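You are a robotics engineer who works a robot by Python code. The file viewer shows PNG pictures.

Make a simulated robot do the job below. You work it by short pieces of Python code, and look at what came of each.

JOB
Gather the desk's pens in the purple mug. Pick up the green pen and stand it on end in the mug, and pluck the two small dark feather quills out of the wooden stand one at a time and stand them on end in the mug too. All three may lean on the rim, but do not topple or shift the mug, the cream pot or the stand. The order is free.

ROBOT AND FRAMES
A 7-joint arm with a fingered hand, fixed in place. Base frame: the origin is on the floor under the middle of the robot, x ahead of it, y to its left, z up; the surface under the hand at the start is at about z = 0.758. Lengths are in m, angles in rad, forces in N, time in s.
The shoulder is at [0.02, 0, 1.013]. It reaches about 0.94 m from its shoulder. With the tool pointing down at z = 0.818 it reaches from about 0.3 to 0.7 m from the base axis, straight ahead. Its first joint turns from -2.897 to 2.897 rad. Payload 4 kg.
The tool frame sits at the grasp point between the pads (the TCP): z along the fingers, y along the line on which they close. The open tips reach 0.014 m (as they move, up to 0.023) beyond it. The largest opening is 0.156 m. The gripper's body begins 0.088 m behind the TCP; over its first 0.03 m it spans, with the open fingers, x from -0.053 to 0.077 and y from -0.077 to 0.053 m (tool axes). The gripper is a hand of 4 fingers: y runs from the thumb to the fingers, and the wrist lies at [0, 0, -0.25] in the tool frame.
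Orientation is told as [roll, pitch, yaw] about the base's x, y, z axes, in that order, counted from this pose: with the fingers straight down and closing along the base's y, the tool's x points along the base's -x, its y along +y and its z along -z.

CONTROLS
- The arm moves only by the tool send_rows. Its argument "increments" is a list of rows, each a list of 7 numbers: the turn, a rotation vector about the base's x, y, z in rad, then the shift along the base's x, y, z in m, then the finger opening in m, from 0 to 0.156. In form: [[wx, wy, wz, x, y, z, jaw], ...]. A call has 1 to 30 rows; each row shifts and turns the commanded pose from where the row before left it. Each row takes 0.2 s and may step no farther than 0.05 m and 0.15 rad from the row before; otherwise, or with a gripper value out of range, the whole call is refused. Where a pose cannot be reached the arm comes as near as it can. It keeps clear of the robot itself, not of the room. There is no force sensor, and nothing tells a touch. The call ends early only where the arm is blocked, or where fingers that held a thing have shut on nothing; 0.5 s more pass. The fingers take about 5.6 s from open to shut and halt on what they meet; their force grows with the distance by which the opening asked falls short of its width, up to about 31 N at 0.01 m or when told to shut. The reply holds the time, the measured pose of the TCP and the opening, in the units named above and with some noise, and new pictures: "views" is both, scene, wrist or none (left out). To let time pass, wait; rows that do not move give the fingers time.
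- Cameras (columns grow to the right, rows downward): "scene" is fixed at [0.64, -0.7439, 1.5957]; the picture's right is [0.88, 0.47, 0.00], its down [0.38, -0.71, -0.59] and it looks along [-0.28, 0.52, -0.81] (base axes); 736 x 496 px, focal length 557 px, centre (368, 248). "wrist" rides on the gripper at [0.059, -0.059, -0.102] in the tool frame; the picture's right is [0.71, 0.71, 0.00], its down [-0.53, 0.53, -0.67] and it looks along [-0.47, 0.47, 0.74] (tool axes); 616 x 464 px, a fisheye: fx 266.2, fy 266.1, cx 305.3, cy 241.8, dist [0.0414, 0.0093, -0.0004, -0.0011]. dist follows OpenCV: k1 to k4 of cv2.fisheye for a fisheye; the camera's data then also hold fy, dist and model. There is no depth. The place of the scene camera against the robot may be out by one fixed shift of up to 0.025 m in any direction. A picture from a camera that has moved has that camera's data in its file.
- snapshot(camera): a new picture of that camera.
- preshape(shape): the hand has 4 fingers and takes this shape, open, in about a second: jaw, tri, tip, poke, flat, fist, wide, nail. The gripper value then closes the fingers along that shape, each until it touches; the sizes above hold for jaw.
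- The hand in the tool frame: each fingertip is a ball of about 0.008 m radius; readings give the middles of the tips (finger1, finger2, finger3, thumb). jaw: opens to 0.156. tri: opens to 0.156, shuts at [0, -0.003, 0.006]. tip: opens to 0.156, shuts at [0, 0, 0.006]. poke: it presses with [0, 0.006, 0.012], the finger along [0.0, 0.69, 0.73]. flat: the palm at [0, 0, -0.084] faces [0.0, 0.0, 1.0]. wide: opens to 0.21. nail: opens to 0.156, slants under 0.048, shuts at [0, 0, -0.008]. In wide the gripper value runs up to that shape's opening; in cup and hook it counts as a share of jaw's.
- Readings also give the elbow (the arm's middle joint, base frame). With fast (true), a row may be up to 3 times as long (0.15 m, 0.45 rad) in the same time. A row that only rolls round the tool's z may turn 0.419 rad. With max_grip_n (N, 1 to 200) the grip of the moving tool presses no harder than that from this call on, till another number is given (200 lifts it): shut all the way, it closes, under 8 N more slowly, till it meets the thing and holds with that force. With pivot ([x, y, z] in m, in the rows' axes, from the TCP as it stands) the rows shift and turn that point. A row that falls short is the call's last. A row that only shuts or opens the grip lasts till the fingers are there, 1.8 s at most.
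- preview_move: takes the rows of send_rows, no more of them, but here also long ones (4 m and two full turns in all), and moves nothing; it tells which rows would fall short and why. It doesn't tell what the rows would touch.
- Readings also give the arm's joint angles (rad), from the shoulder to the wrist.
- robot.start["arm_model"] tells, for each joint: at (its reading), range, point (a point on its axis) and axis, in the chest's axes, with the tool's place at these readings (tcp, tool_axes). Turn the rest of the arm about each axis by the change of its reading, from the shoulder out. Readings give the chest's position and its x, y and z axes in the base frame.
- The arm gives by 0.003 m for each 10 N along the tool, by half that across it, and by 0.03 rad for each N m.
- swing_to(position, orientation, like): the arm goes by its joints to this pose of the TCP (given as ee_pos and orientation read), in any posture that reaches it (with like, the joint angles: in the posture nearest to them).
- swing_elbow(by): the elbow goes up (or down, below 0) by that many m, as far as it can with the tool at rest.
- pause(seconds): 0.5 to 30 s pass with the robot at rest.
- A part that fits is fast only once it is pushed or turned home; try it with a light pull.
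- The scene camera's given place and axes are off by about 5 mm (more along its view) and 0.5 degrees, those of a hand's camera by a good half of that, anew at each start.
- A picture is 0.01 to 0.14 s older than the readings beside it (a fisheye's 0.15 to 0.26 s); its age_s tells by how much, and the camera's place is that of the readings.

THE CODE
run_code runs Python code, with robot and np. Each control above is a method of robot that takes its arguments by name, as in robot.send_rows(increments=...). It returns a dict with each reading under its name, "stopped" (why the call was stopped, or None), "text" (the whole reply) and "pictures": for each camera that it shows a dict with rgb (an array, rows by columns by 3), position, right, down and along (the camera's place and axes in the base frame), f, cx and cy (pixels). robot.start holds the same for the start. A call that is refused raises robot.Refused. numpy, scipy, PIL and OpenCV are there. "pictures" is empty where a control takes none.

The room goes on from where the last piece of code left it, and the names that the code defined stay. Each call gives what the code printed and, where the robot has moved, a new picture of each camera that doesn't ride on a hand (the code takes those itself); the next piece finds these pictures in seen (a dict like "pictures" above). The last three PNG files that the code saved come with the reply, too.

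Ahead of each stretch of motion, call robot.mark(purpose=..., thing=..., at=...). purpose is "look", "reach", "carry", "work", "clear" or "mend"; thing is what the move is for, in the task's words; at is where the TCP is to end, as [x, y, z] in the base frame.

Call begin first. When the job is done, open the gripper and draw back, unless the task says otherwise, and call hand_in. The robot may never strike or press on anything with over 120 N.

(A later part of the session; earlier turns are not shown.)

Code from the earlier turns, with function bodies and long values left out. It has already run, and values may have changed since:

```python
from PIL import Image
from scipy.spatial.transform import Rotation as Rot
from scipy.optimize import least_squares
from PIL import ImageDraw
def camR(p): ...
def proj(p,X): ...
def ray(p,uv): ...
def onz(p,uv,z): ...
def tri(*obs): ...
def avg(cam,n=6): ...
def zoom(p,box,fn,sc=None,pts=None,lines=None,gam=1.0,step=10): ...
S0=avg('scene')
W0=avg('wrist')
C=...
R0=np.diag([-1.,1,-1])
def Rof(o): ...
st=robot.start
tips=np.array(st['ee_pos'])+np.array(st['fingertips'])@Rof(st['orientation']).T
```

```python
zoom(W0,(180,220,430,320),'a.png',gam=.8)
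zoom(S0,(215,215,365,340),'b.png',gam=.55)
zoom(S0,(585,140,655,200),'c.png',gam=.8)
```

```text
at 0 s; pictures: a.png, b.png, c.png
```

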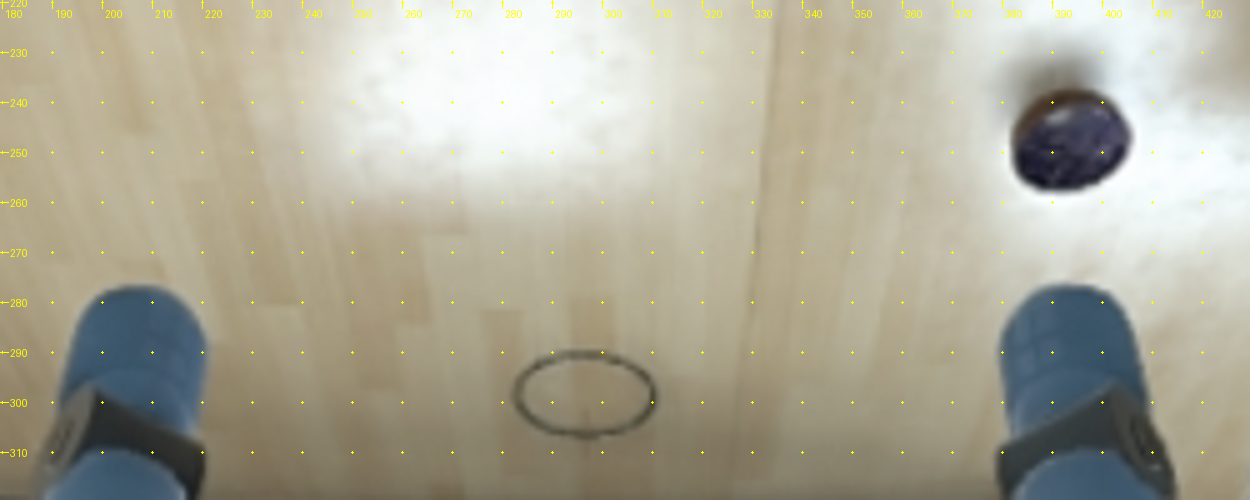

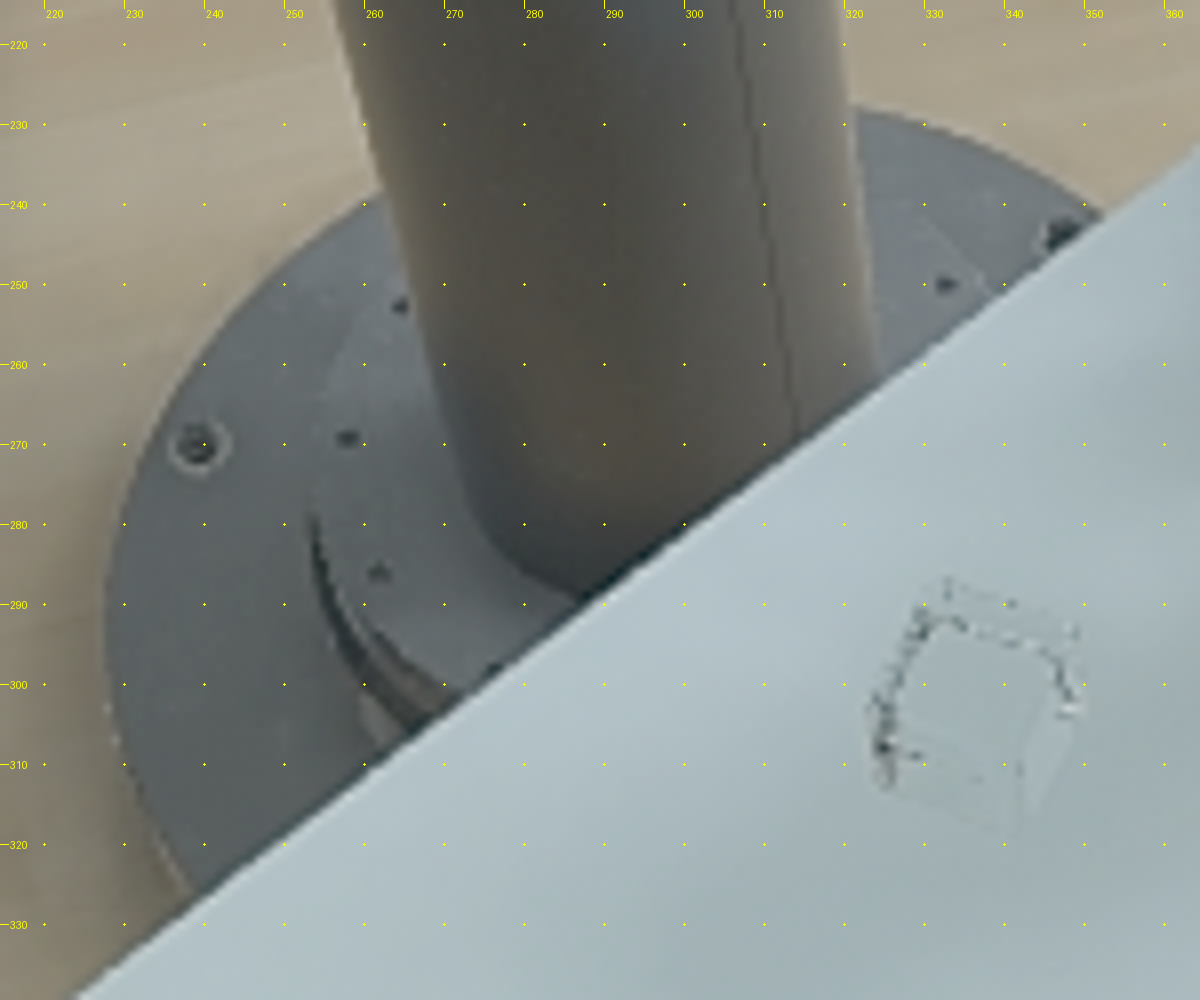

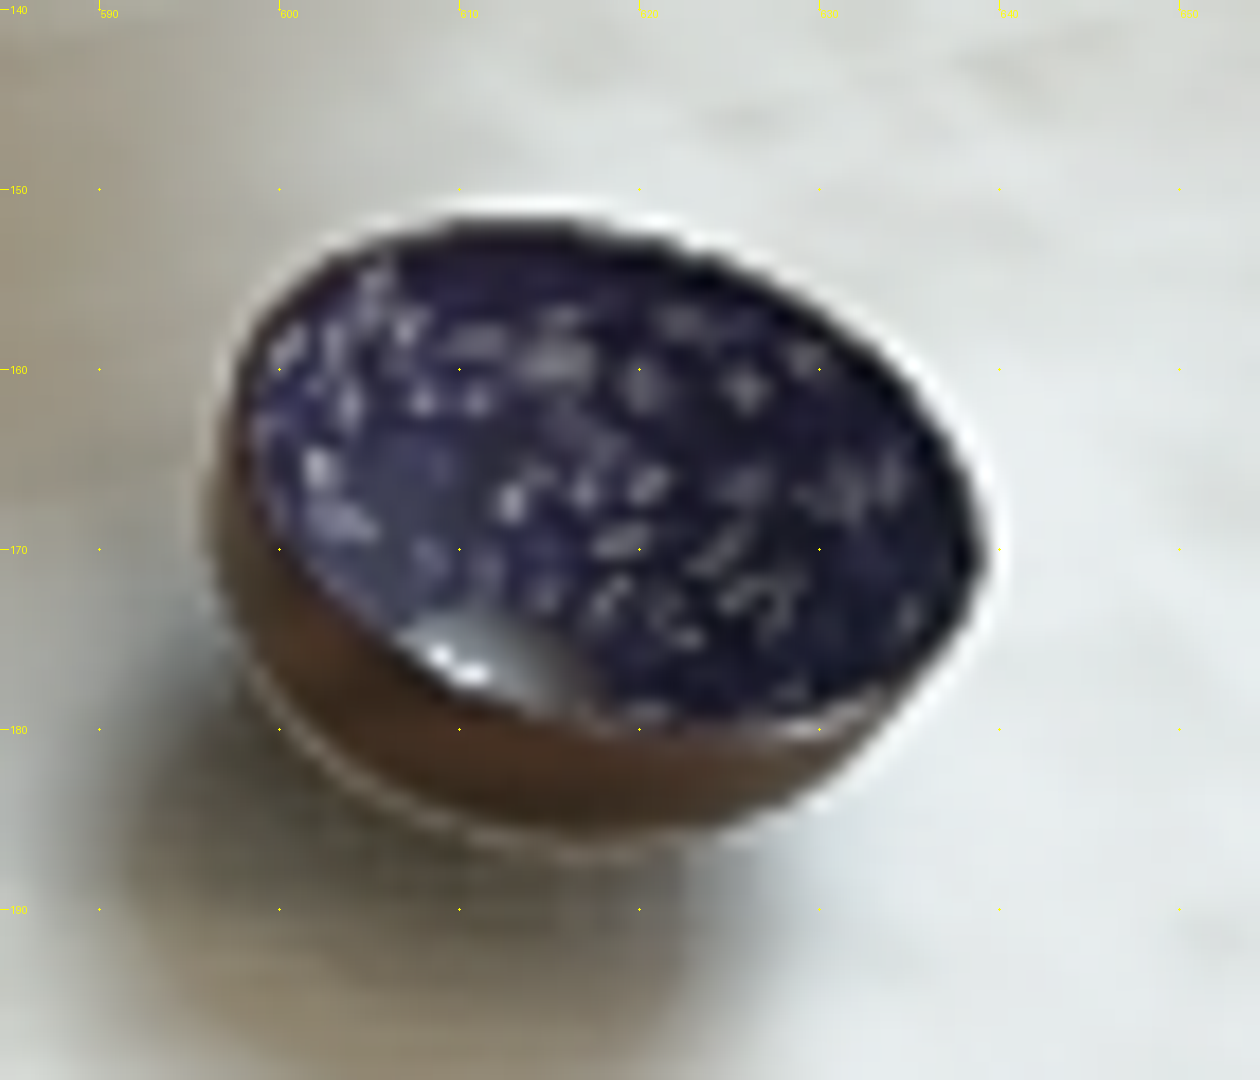

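```python
from scipy.ndimage import map_coordinates
def edgepts(p,a,b,n=10,w=5):
    # desk (blue) / floor edge
    a=np.array(a,float);b=np.array(b,float);t=(b-a)/np.linalg.norm(b-a);nn=np.array([-t[1],t[0]])
    im=p['rgb'].astype(float); g=im[...,2]
    out=[]
    for s in np.linspace(0,1,n):
        c=a+s*(b-a); ss=np.arange(-w,w+.01,.1)
        pr=np.mean([map_coordinates(g,[(c+k*t)[1]+ss*nn[1],(c+k*t)[0]+ss*nn[0]],order=1) for k in(-2,-1,0,1,2)],0)
        d=np.abs(np.gradient(pr)); d=np.convolve(d,np.ones(9),'same'); i=d.argmax()
        out.append(c+ss[i]*nn)
    return np.array(out)
E={'S_l':edgepts(S0,(30,488),(375,225)),'S_r':edgepts(S0,(505,229),(728,390)),
   'W_l':edgepts(W0,(331,6),(371,105)),'W_r':np.r_[edgepts(W0,(145,226),(270,156)),edgepts(W0,(340,124),(368,113),3)]}
C.update({'ph1':((460.9,378.3),(120.0,57.3)),'ph2':((429.6,406.2),(100.3,24.7)),'ph3':((501.2,485.3),(54.2,75.8)),'ph4':((534.6,452.0),(72.3,104.7)),
'egg':((517.3,311.7),(176.7,126.8)),'bowl':((618.4,165.9),(394,248.5))})
W0['ee']=np.array([0.4690,-0.1168,1.0996]);W0['Rt']=Rof([0.0003,-0.0007,0])
ftS=[(411.3,62.8),(488.7,47),(527,98.3),(443.7,117.2)]
ftW=[(448,87),(392.8,288.5),(207.3,289),(145.5,91)]
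def fixS(p,x):
    q=dict(p);q['position']=np.array(p['position'])+x[:3];M=Rot.from_rotvec(x[3:6]).as_matrix()@camR(p)
    q['right'],q['down'],q['along']=M.T;return q
def fixW(p,x):
    q=dict(p);M=camR(p);q['position']=np.array(p['position'])+M@x[:3];M=M@Rot.from_rotvec(x[3:6]).as_matrix()
    q['right'],q['down'],q['along']=M.T;return q
keys=list(C)
def res(x,v=False):
    S=fixS(S0,x[:6]);W=fixW(W0,x[6:12]);zt=x[12];P=x[13:].reshape(-1,3);r={}
    r['S']=((proj(S,P)-[C[k][0] for k in keys])/.5).ravel();r['W']=((proj(W,P)-[C[k][1] for k in keys])/.5).ravel()
    r['fS']=((proj(S,tips)-ftS)/.8).ravel();r['fW']=((proj(W,tips)-ftW)/2).ravel()
    for e in 'lr':
        Q=np.array([onz(S,q,zt) for q in E['S_'+e]]+[onz(W,q,zt) for q in E['W_'+e]])[:,:2];Q=Q-Q.mean(0)
        n=np.linalg.svd(Q)[2][1];n=n*np.sign(n[0] if e=='l' else n[1]);r['e'+e]=Q@n/.0015
    r['pr']=np.r_[x[:3]/.015,x[3:6]/.009,x[6:9]/.004,x[9:12]/.008,(zt-.758)/.005]
    if v: return r
    return np.concatenate(list(r.values()))
x0=np.r_[np.zeros(12),.758,np.array([tri((S0,C[k][0]),(W0,C[k][1]))[0] for k in keys]).ravel()]
sol=least_squares(res,x0);x=sol.x;print(x[:13],sol.cost)
for k,v in res(x,True).items(): print(k,v.round(1))
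for k,P in zip(keys,x[13:].reshape(-1,3)):print(k,P)
```

```text
[ 0.003  -0.008  -0.0069 -0.0104 -0.001  -0.0085  0.0054  0.0046  0.0085
 -0.0029  0.0035  0.0064  0.7561] 16.01164081087132
S [ 1.6 -0.1 -0.2 -0.   1.7 -0.9 -0.8  0.2 -0.   0.   0.2 -0.1 -0.5  0.1
 -0.2 -0.   0.3  0.   0.4  0.  -0.3 -0.  -1.   0.1 -0.1  0.  -0.6  0.
 -0.1  0.  -0.2  0.   0.1 -0.  -0.2  0.2]
W [ 0.3 -1.  -0.1  0.2  0.1 -1.4 -0.1  0.7 -0.   0.   0.  -0.2 -0.1  0.4
 -0.1  0.1  0.1 -0.2  0.1 -0.3 -0.1  0.1 -0.2  0.7 -0.   0.1 -0.1  0.7
  0.   0.1  0.   0.3  0.  -0.1  0.1  0.5]
fS [-0.  -0.1  0.2 -0.1 -0.4  0.3 -0.6  0.6]
fW [ 0.8  1.3 -0.3 -0.5  0.1 -0.8 -0.4  0.6]
el [ 0.1  0.1  0.   0.   0.   0.  -0.2 -0.2 -0.2 -0.1 -0.2 -0.   0.1 -0.1
 -0.1  0.2  0.3  0.   0.3  0. ]
er [ 0.   0.1 -0.   0.  -0.1 -0.2 -0.1 -0.3 -0.2  0.   0.5  0.2 -0.1  0.1
  0.   0.1  0.1  0.  -0.1 -0.3  0.   0.1 -0.1]
pr [ 0.2 -0.5 -0.5 -1.2 -0.1 -0.9  1.3  1.2  2.1 -0.4  0.4  0.8 -0.4]
Atip [ 0.4605 -0.1717  0.9076]
Asock [ 0.4424 -0.2118  0.8195]
Btip [ 0.5336 -0.0763  0.9121]
Bsock [ 0.525  -0.1097  0.8196]
fRF [ 0.5623 -0.0873  0.7936]
fRB [ 0.5333 -0.0648  0.7931]
bRB [ 0.4835 -0.0283  0.7946]
bLB [ 0.371  -0.178   0.7928]
bLF [ 0.4007 -0.1999  0.7946]
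fLF [ 0.4492 -0.2363  0.7949]
pL [ 0.4037 -0.1143  0.8962]
pR [ 0.432  -0.0768  0.8969]
ph1 [ 0.6122 -0.3861  0.7705]
ph2 [ 0.5865 -0.4491  0.7706]
ph3 [ 0.7201 -0.5057  0.7685]
ph4 [ 0.7473 -0.4416  0.7702]
egg [ 0.6523 -0.2341  0.7714]
bowl [0.8    1.0026 0.0496]
at 0 s; pictures: none, as the robot has not moved
```

```python
xS=x[:6].copy();xW=x[6:12].copy();S=fixS(S0,xS);W=fixW(W0,xW)
def z2p(pts,x0,y0,sc): return np.array(pts,float)/sc-.5+[x0,y0]
mugS=z2p([(327,99),(250,111),(180,152),(128,255),(160,355),(250,428),(350,450),(450,430),(530,362),(555,285),(525,195),(440,122)],395,230,8)
mugW=z2p([(490,174),(330,210),(200,330),(120,550),(160,740),(280,875),(470,936),(640,893),(780,765),(845,550),(800,360),(670,222)],145,0,11)
def rc(q):
    return np.r_[[np.linalg.norm(onz(S,u,q[2])[:2]-q[:2])-q[3] for u in mugS],[np.linalg.norm(onz(W,u,q[2])[:2]-q[:2])-q[3] for u in mugW]]
m=least_squares(rc,[.53,-.27,.87,.04]);print(m.x,m.fun);MUG=m.x
def circ(c,r,n=60):
    t=np.linspace(0,2*np.pi,n);return np.c_[c[0]+r*np.cos(t),c[1]+r*np.sin(t),np.full(n,c[2])]
zoom(S,(270,365,400,485),'a.png')
zoom(S,(395,230,490,330),'b.png',lines=[proj(S,circ(MUG,MUG[3])),proj(S,circ([*MUG[:2],.76],MUG[3]))])
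```

```text
[ 0.5109 -0.2648  0.8609  0.0423] [-0.0007 -0.0006 -0.0007 -0.0003 -0.0004 -0.0002 -0.0003 -0.0005 -0.0008
 -0.0002 -0.0003  0.0001  0.0004  0.0007 -0.0002  0.0004  0.0007  0.0004
  0.0004  0.0003  0.0004  0.0004  0.0005  0.0006]
at 0 s; pictures: a.png, b.png
```

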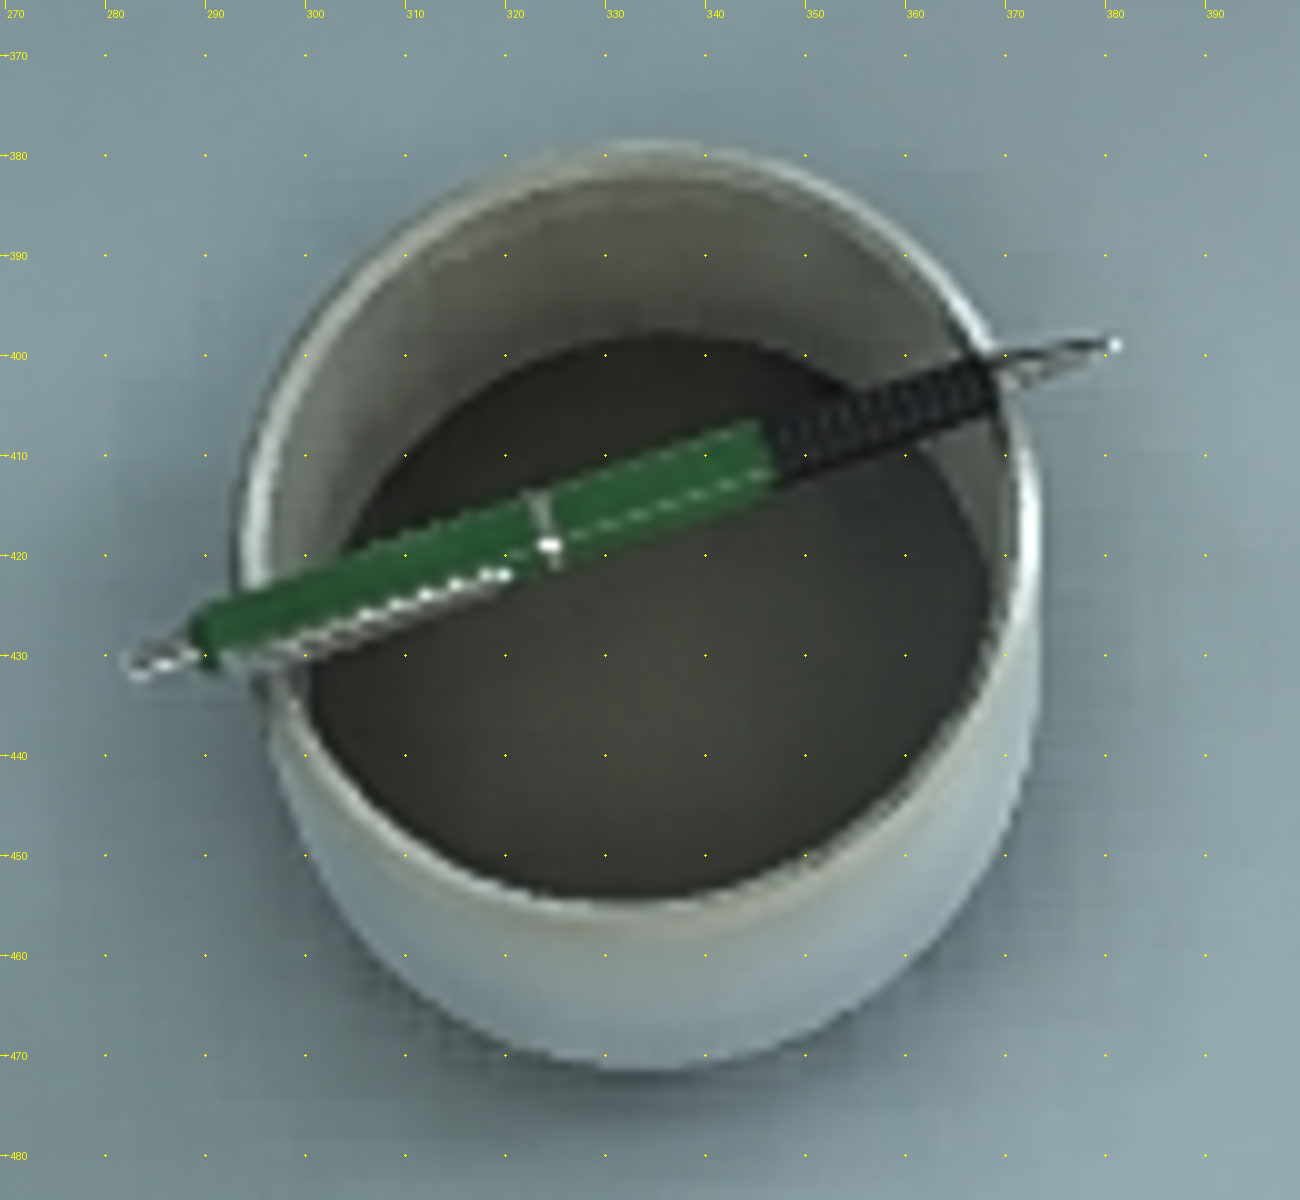

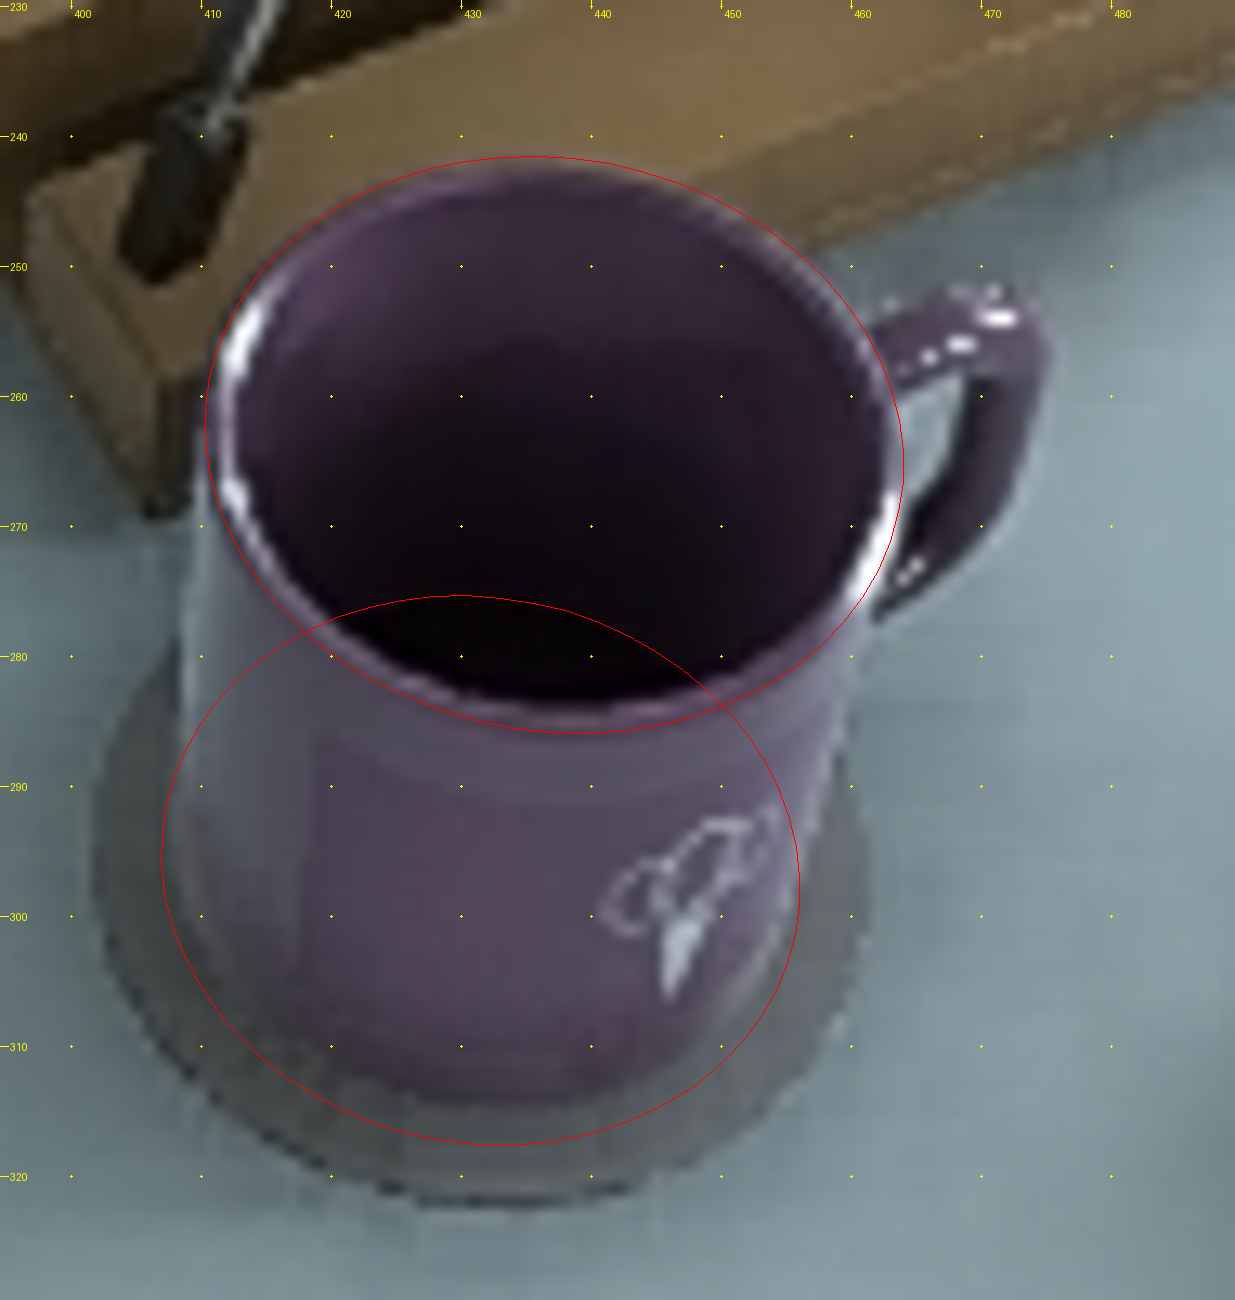

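```python
potR=z2p([(660,138),(500,168),(370,255),(280,385),(240,540),(290,730),(400,860),(620,935),(830,880),(980,720),(1040,520),(1000,350),(910,230),(790,160)],270,365,10)
potB=z2p([(330,880),(420,990),(530,1050),(650,1072),(780,1048),(900,970),(990,850)],270,365,10)
for z in(.81,.82,.83,.84,.85):
    m=least_squares(lambda q:[np.linalg.norm(onz(S,u,z)[:2]-q[:2])-q[2] for u in potR],[.48,-.53,.05])
    a=onz(S,(282.2,430.8),z+.005);b=onz(S,(381.3,398.8),z+.005)
    print(z,m.x,np.abs(m.fun).max().round(4),a,b,np.linalg.norm(a-b).round(4),np.degrees(np.arctan2(*(b-a)[1::-1])).round(1))
for z in(.757,.765):
    m=least_squares(lambda q:[np.linalg.norm(onz(S,u,z)[:2]-q[:2])-q[2] for u in potB],[.48,-.53,.05]);print(z,m.x)
Pd=dict(zip(keys,x[13:].reshape(-1,3)))
for k in 'AB':
    d=Pd[k+'tip']-Pd[k+'sock'];print(k,np.linalg.norm(d),d/np.linalg.norm(d))
print('socket feet',onz(S,(407,248.3),.794),onz(S,(473.8,224.2),.794),onz(W,(262.5,29.5),.794),onz(W,(276.5,120),.794))
zoom(S,(395,185,450,255),'a.png',gam=.6,step=5)
zoom(S,(460,160,510,232),'b.png',gam=.6,step=5)
zoom(W,(245,20,300,180),'c.png',gam=.6,sc=9)
```

```text
0.81 [ 0.4748 -0.539   0.0566] 0.0009 [ 0.4224 -0.5907  0.815 ] [ 0.5241 -0.487   0.815 ] 0.1453 45.6
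0.82 [ 0.4769 -0.5417  0.0558] 0.0008 [ 0.4253 -0.5928  0.825 ] [ 0.5256 -0.4904  0.825 ] 0.1434 45.6
0.83 [ 0.4791 -0.5444  0.0551] 0.0008 [ 0.4281 -0.5949  0.835 ] [ 0.5272 -0.4938  0.835 ] 0.1415 45.6
0.84 [ 0.4812 -0.5472  0.0544] 0.0008 [ 0.431 -0.597  0.845] [ 0.5287 -0.4972  0.845 ] 0.1396 45.6
0.85 [ 0.4834 -0.5499  0.0537] 0.0008 [ 0.4338 -0.599   0.855 ] [ 0.5302 -0.5007  0.855 ] 0.1378 45.6
0.757 [ 0.4781 -0.5454  0.0546]
0.765 [ 0.4797 -0.5474  0.054 ]
A 0.09853725324356409 [0.1831 0.4068 0.895 ]
B 0.0986604584232055 [0.0869 0.338  0.9371]
socket feet [ 0.4393 -0.2152  0.794 ] [ 0.5243 -0.1113  0.794 ] [ 0.44   -0.2185  0.794 ] [ 0.5255 -0.1139  0.794 ]
at 0 s; pictures: a.png, b.png, c.png
```

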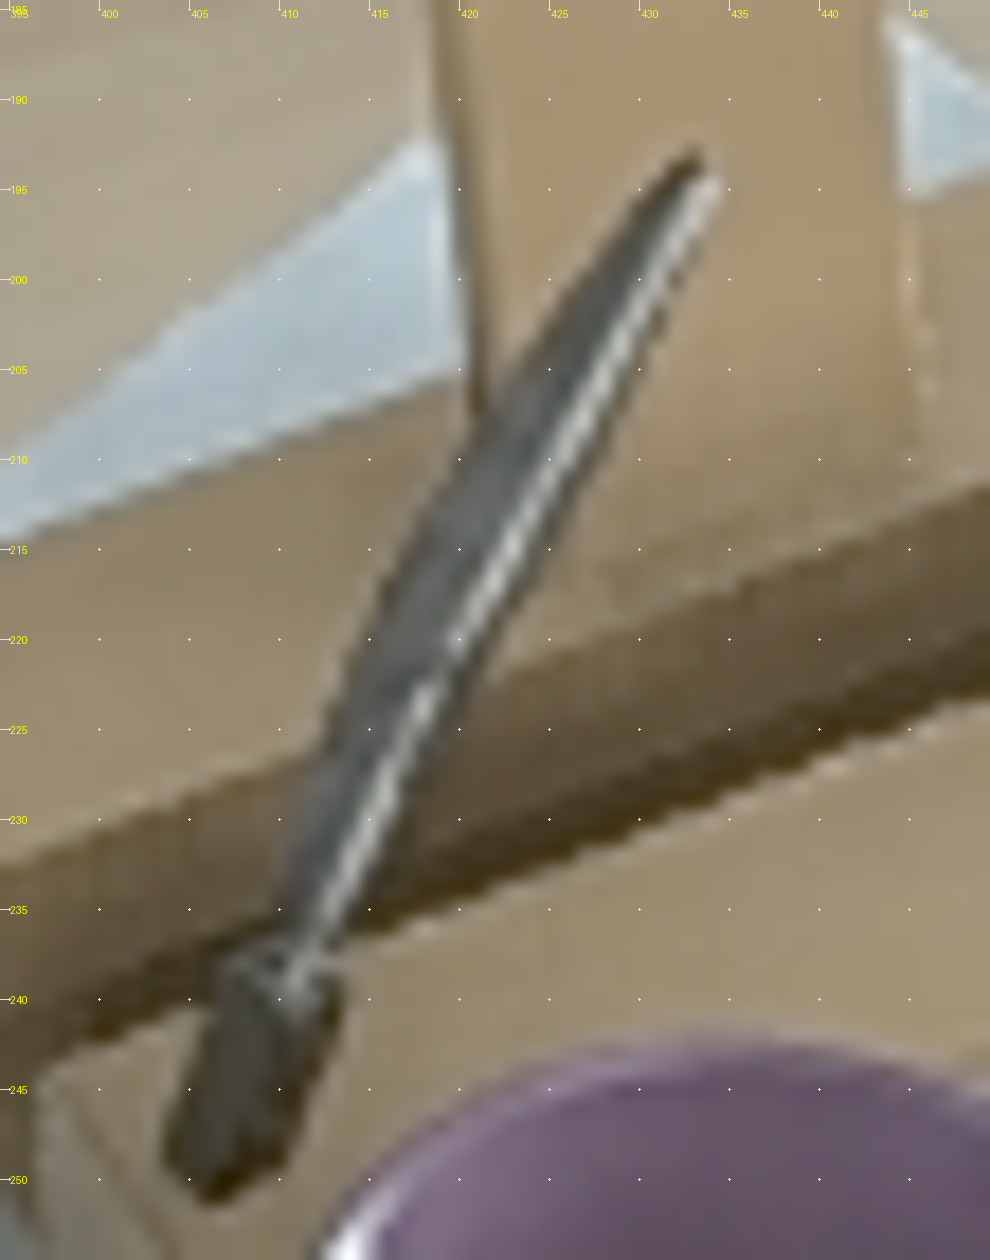

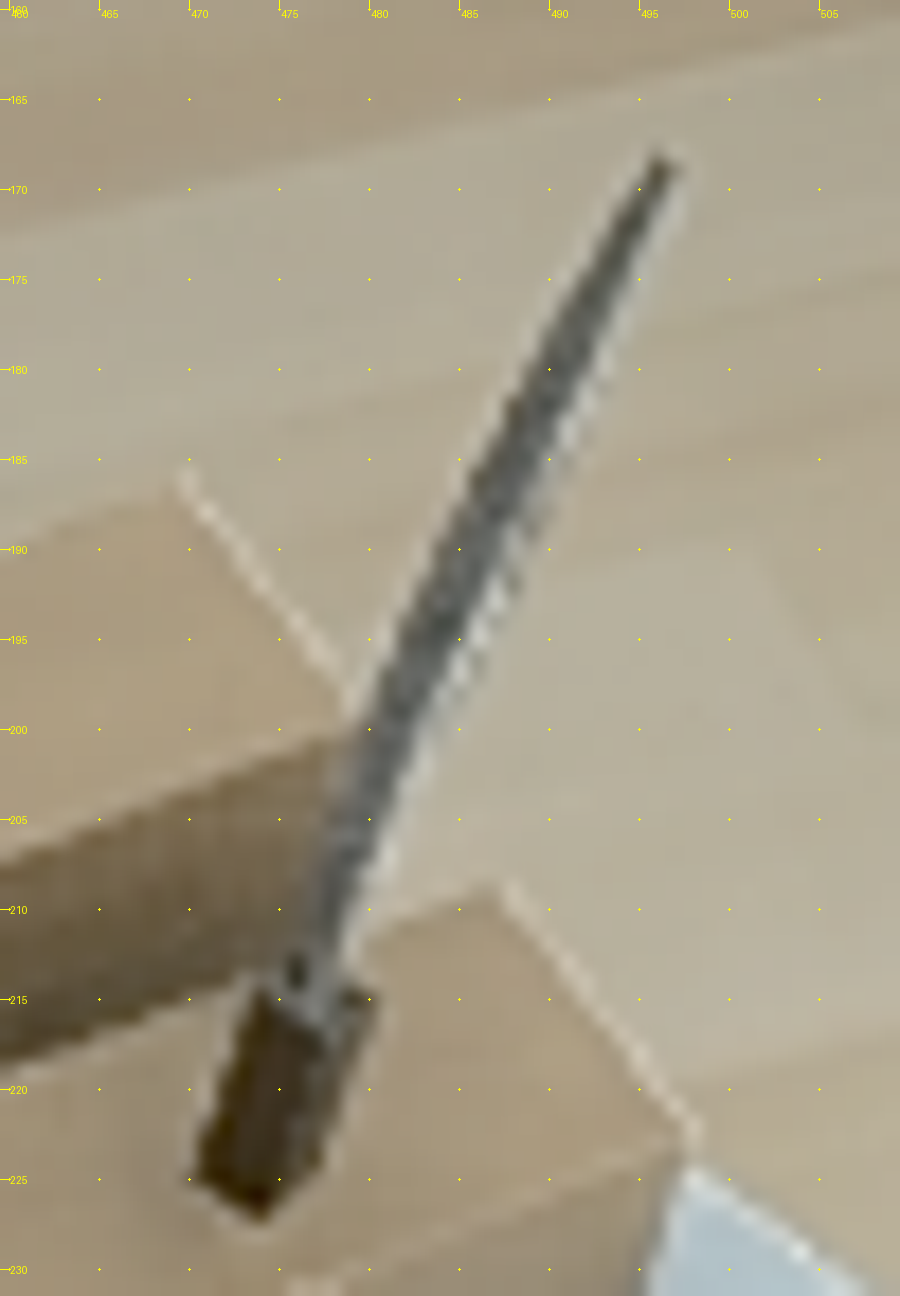

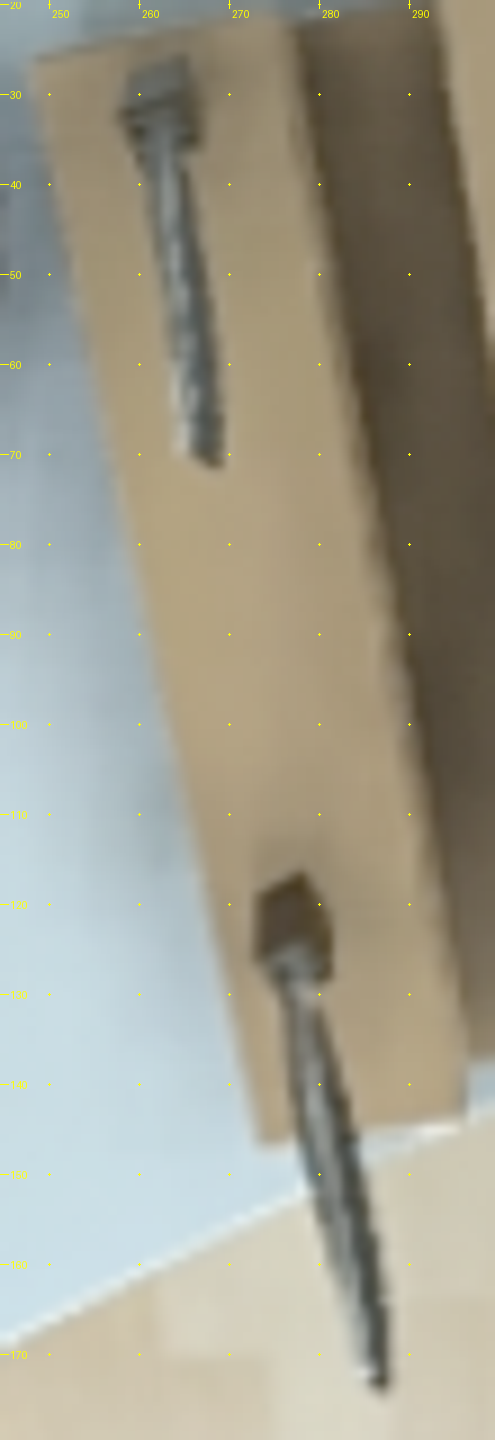

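```python
from scipy.spatial.transform import Slerp
from scipy.interpolate import PchipInterpolator
rad=np.radians
def Rz(a): return Rot.from_rotvec([0,0,rad(a)]).as_matrix()
def hdir(a): return np.array([np.cos(rad(a)),np.sin(rad(a)),0])
def lean(az,t): # tips +z toward azimuth az by t deg
    return Rot.from_rotvec(np.cross([0,0,1],hdir(az))*rad(t)).as_matrix()
AM=robot.start['arm_model']
def fk(q):
    p=np.array(AM['tcp']);R=np.array(AM['tool_axes']).T;el=np.array(AM['point'][3])
    for i in range(6,-1,-1):
        a=np.array(AM['axis'][i]);a=a/np.linalg.norm(a);M=Rot.from_rotvec(a*(q[i]-AM['at'][i])).as_matrix();c=np.array(AM['point'][i])
        p=c+M@(p-c);R=M@R
        if i<3: el=c+M@(el-c)
    return p+[0,0,1.0133],R,el+[0,0,1.0133]
CMD={'p':np.array([0.4691,-0.1168,1.0996]),'R':R0.copy(),'j':0.156}
def mkrows(poses,start=None):
    p,R=(CMD['p'],CMD['R']) if start is None else start;rows=[]
    for P,Q,j in poses:
        rows.append([*Rot.from_matrix(Q@R.T).as_rotvec(),*(P-p),j]);p,R=P,Q
    return [[float(v) for v in r] for r in rows]
def ease(n):
    t=np.arange(1,n+1)/n;return .5*t+.5*(3*t*t-2*t**3) if n<4 else .25*t+.75*(3*t*t-2*t**3)
def bez(ctrl,s):
    c=[np.array(k,float) for k in ctrl]
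    while len(c)>1:c=[a*(1-s)+b*s for a,b in zip(c,c[1:])]
    return c[0]
def path(P,Q,j,n,via=(),rs=(0,1),start=None):
    p,R=(CMD['p'],CMD['R']) if start is None else start
    sl=Slerp([0,1],Rot.from_matrix([R,Q]));out=[]
    for s in ease(n):
        u=float(np.clip((s-rs[0])/(rs[1]-rs[0]),0,1))
        out.append((bez([p,*via,P],s),sl(u).as_matrix(),j))
    return out
def go(poses,**kw):
    global last
    rows=mkrows(poses);a=np.array(rows)
    last=robot.send_rows(increments=rows,**kw)
    CMD['p'],CMD['R'],CMD['j']=poses[-1]
    print(last['text']);print('stopped',last['stopped'],'err',np.array(last['ee_pos'])-CMD['p'],Rot.from_matrix(Rof(last['orientation'])@CMD['R'].T).as_rotvec())
    return last
def prev(poses): print(robot.preview_move(increments=mkrows(poses))['text'])
RB=Rz(-106)@R0
pB=path(np.array([.5305,-.088,.95]),RB,.04,20,via=[(.5305,-.088,1.05)])
print(np.abs(mkrows(pB)).max(0));prev(pB)
Rpen=Rot.from_rotvec(hdir(45.6)*rad(-15)).as_matrix()@lean(45.6,25)@Rz(-134.4)@R0;print(Rpen[:,2])
Rpl=lean(250,50)@Rz(-110)@R0
seq=[(np.array([.5305,-.088,.887]),RB,.04),(np.array([.453,-.188,.885]),Rz(-118)@R0,.04),(np.array([.52,-.26,.86]),lean(220,12)@Rz(-140)@R0,.04),(np.array([.52,-.3,.98]),Rz(-134)@R0,.04),(np.array([.503,-.519,.835]),Rpen,.03),(np.array([.503,-.28,.875]),Rpl,.03)]
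prev(seq)
print('glass',onz(S,(337,303),.775),onz(S,(535,279),.77))
```

```text
[0.     0.     0.1268 0.0056 0.0026 0.0109 0.04  ]
every row is in reach
fingertips at the last pose, as now bent (base frame): [[0.555, -0.006, 0.944], [0.614, -0.112, 0.944], [0.507, -0.171, 0.944], [0.448, -0.065, 0.944]]
[-0.1281 -0.4661 -0.8754]
every row is in reach
fingertips at the last pose, as now bent (base frame): [[0.524, -0.224, 0.937], [0.586, -0.305, 0.871], [0.486, -0.328, 0.805], [0.424, -0.246, 0.871]]
glass [ 0.3776 -0.3588  0.775 ] [ 0.6589 -0.1571  0.77  ]
at 0 s; pictures: scene
```

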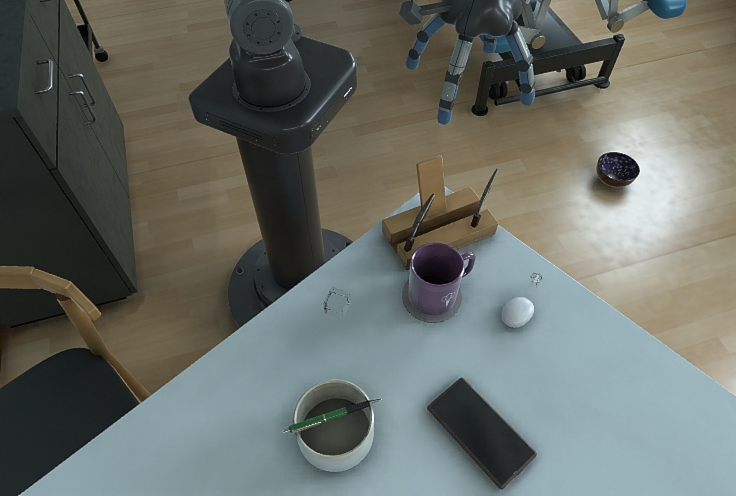

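```python
robot.mark(purpose='reach',thing='first feather quill',at=[.5305,-.088,.887])
r=robot.preshape(shape='tip');print(r['fingertips'])
go(pB);L1=last
S1=avg('scene');W1=avg('wrist')
def tipsof(L): return np.array(L['ee_pos'])+np.array(L['fingertips'])@Rof(L['orientation']).T
allP=np.array(list(Pd.values()))
zoom(W1,(0,0,616,464),'a.png',pts=proj(fixW(W1,xW),np.r_[allP,tipsof(L1)]),step=50)
zoom(S1,(400,0,600,260),'b.png',pts=proj(fixS(S1,xS),tipsof(L1)),step=20)
```

```text
[[0.1134, 0.0001, -0.0106], [-0.0001, 0.0863, 0.0057], [-0.1124, -0.0003, -0.0098], [-0.0003, -0.0863, 0.0064]]
clock: 5.4
ee_pos: [0.5312, -0.0887, 0.9491]
orientation: [-0.002, -0.001, -1.845]
finger_gap: 0.0394
shape: tip
fingertips: [[0.1141, 0.0005, -0.0099], [0.0, 0.0285, 0.0063], [-0.1135, 0.0003, -0.0099], [0.0002, -0.0275, 0.0067]]
joint angles: [-0.702, 1.134, -1.642, 1.52, -2.007, -1.66, 2.562]
elbow: [0.268, 0.1614, 1.153]
joints allow a turn about the tool's z of: [0.524, -5.934]
chest position: [-0.0003, 0.0005, 1.0134]
chest axes: [[1.0, 0.0, 0.0], [0.0, 1.0, 0.0], [0.0, 0.0, 1.0]]
stopped None err [ 0.0007 -0.0007 -0.0009] [-0.0004  0.0022  0.005 ]
at 5 s; pictures: scene, a.png, b.png
```

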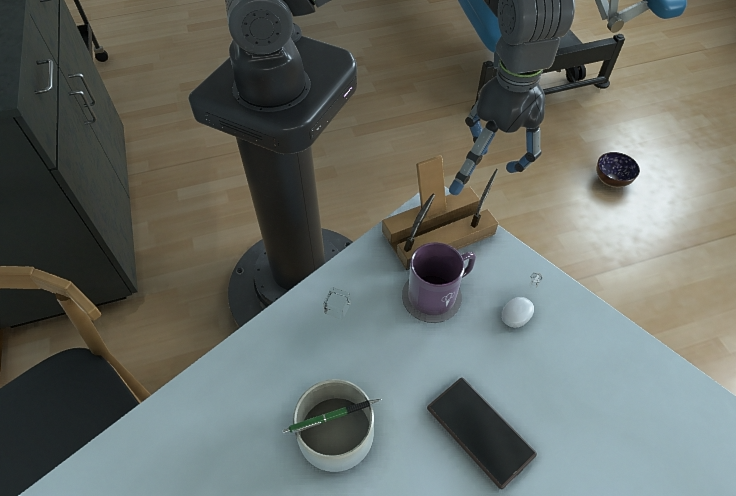

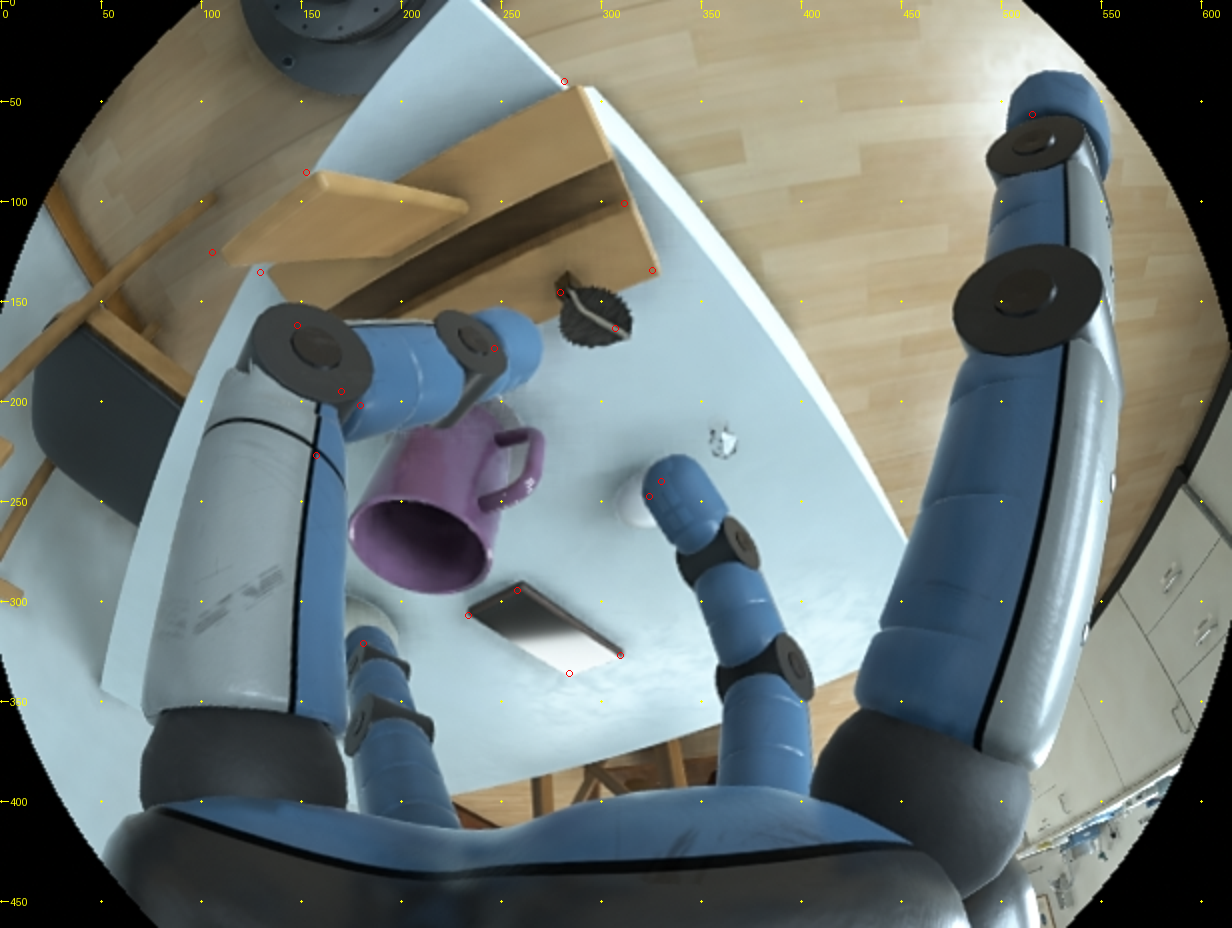

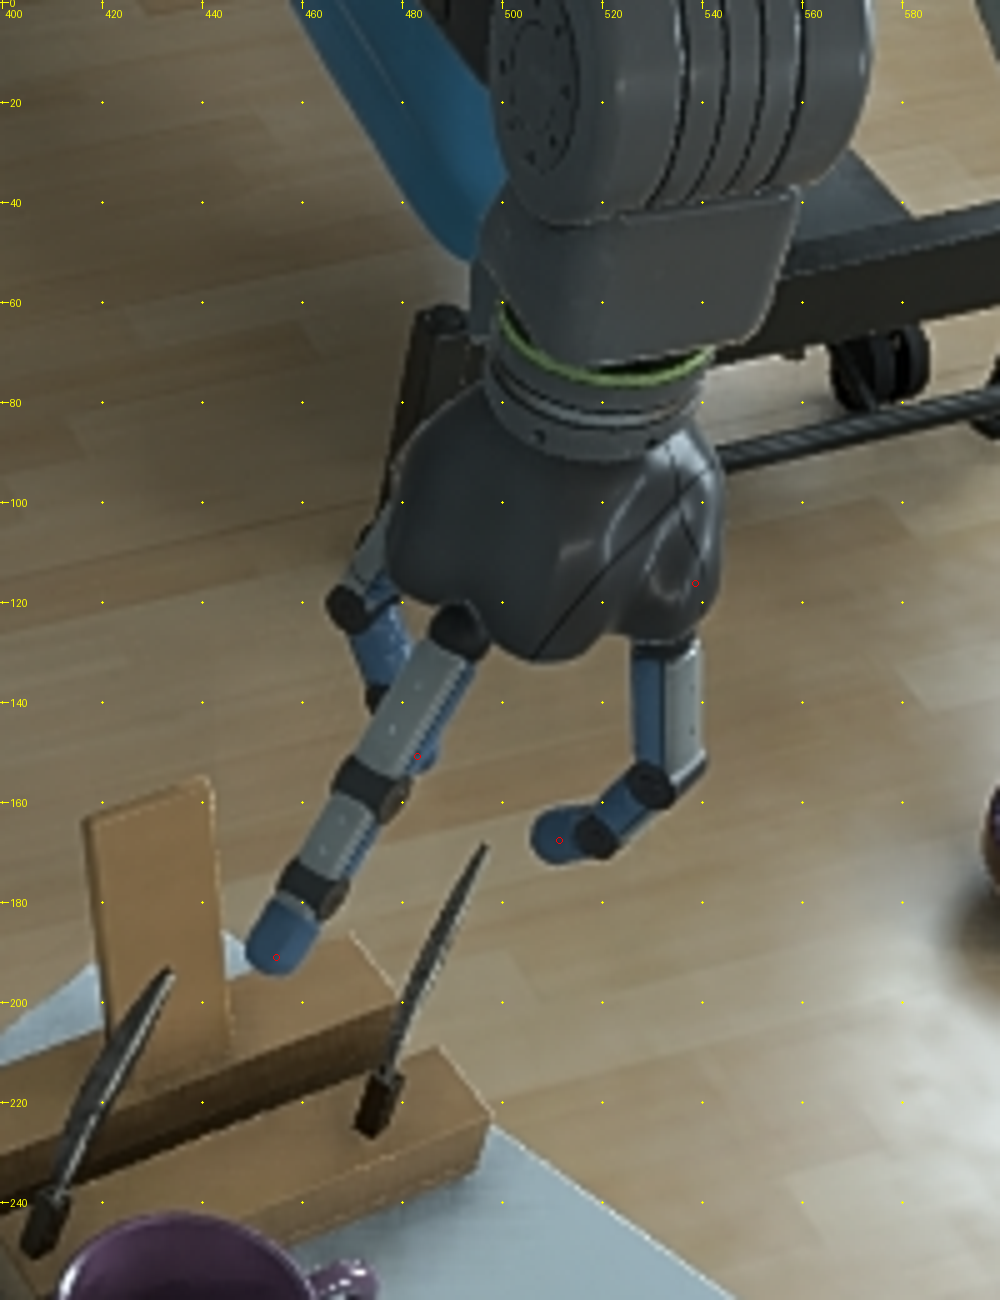

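```python
print({k:v for k,v in W1.items() if k!='rgb'})
zoom(W1,(220,30,370,190),'a.png',gam=.7)
zoom(W1,(100,0,260,150),'b.png',gam=.8)
zoom(W1,(165,195,375,350),'c.png',gam=.8)
```

```text
{'position': array([ 0.4916, -0.0158,  1.0521]), 'right': array([ 0.8719,  0.4898, -0.0017]), 'down': array([ 0.3666, -0.6502,  0.6654]), 'along': array([ 0.3248, -0.5807, -0.7465]), 'f': 266.2, 'cx': 305.3, 'cy': 241.8, 'fy': 266.1, 'dist': array([ 0.0414,  0.0093, -0.0004, -0.0011]), 'model': 'fisheye', 'age_s': 0.209}
at 5 s; pictures: a.png, b.png, c.png
```

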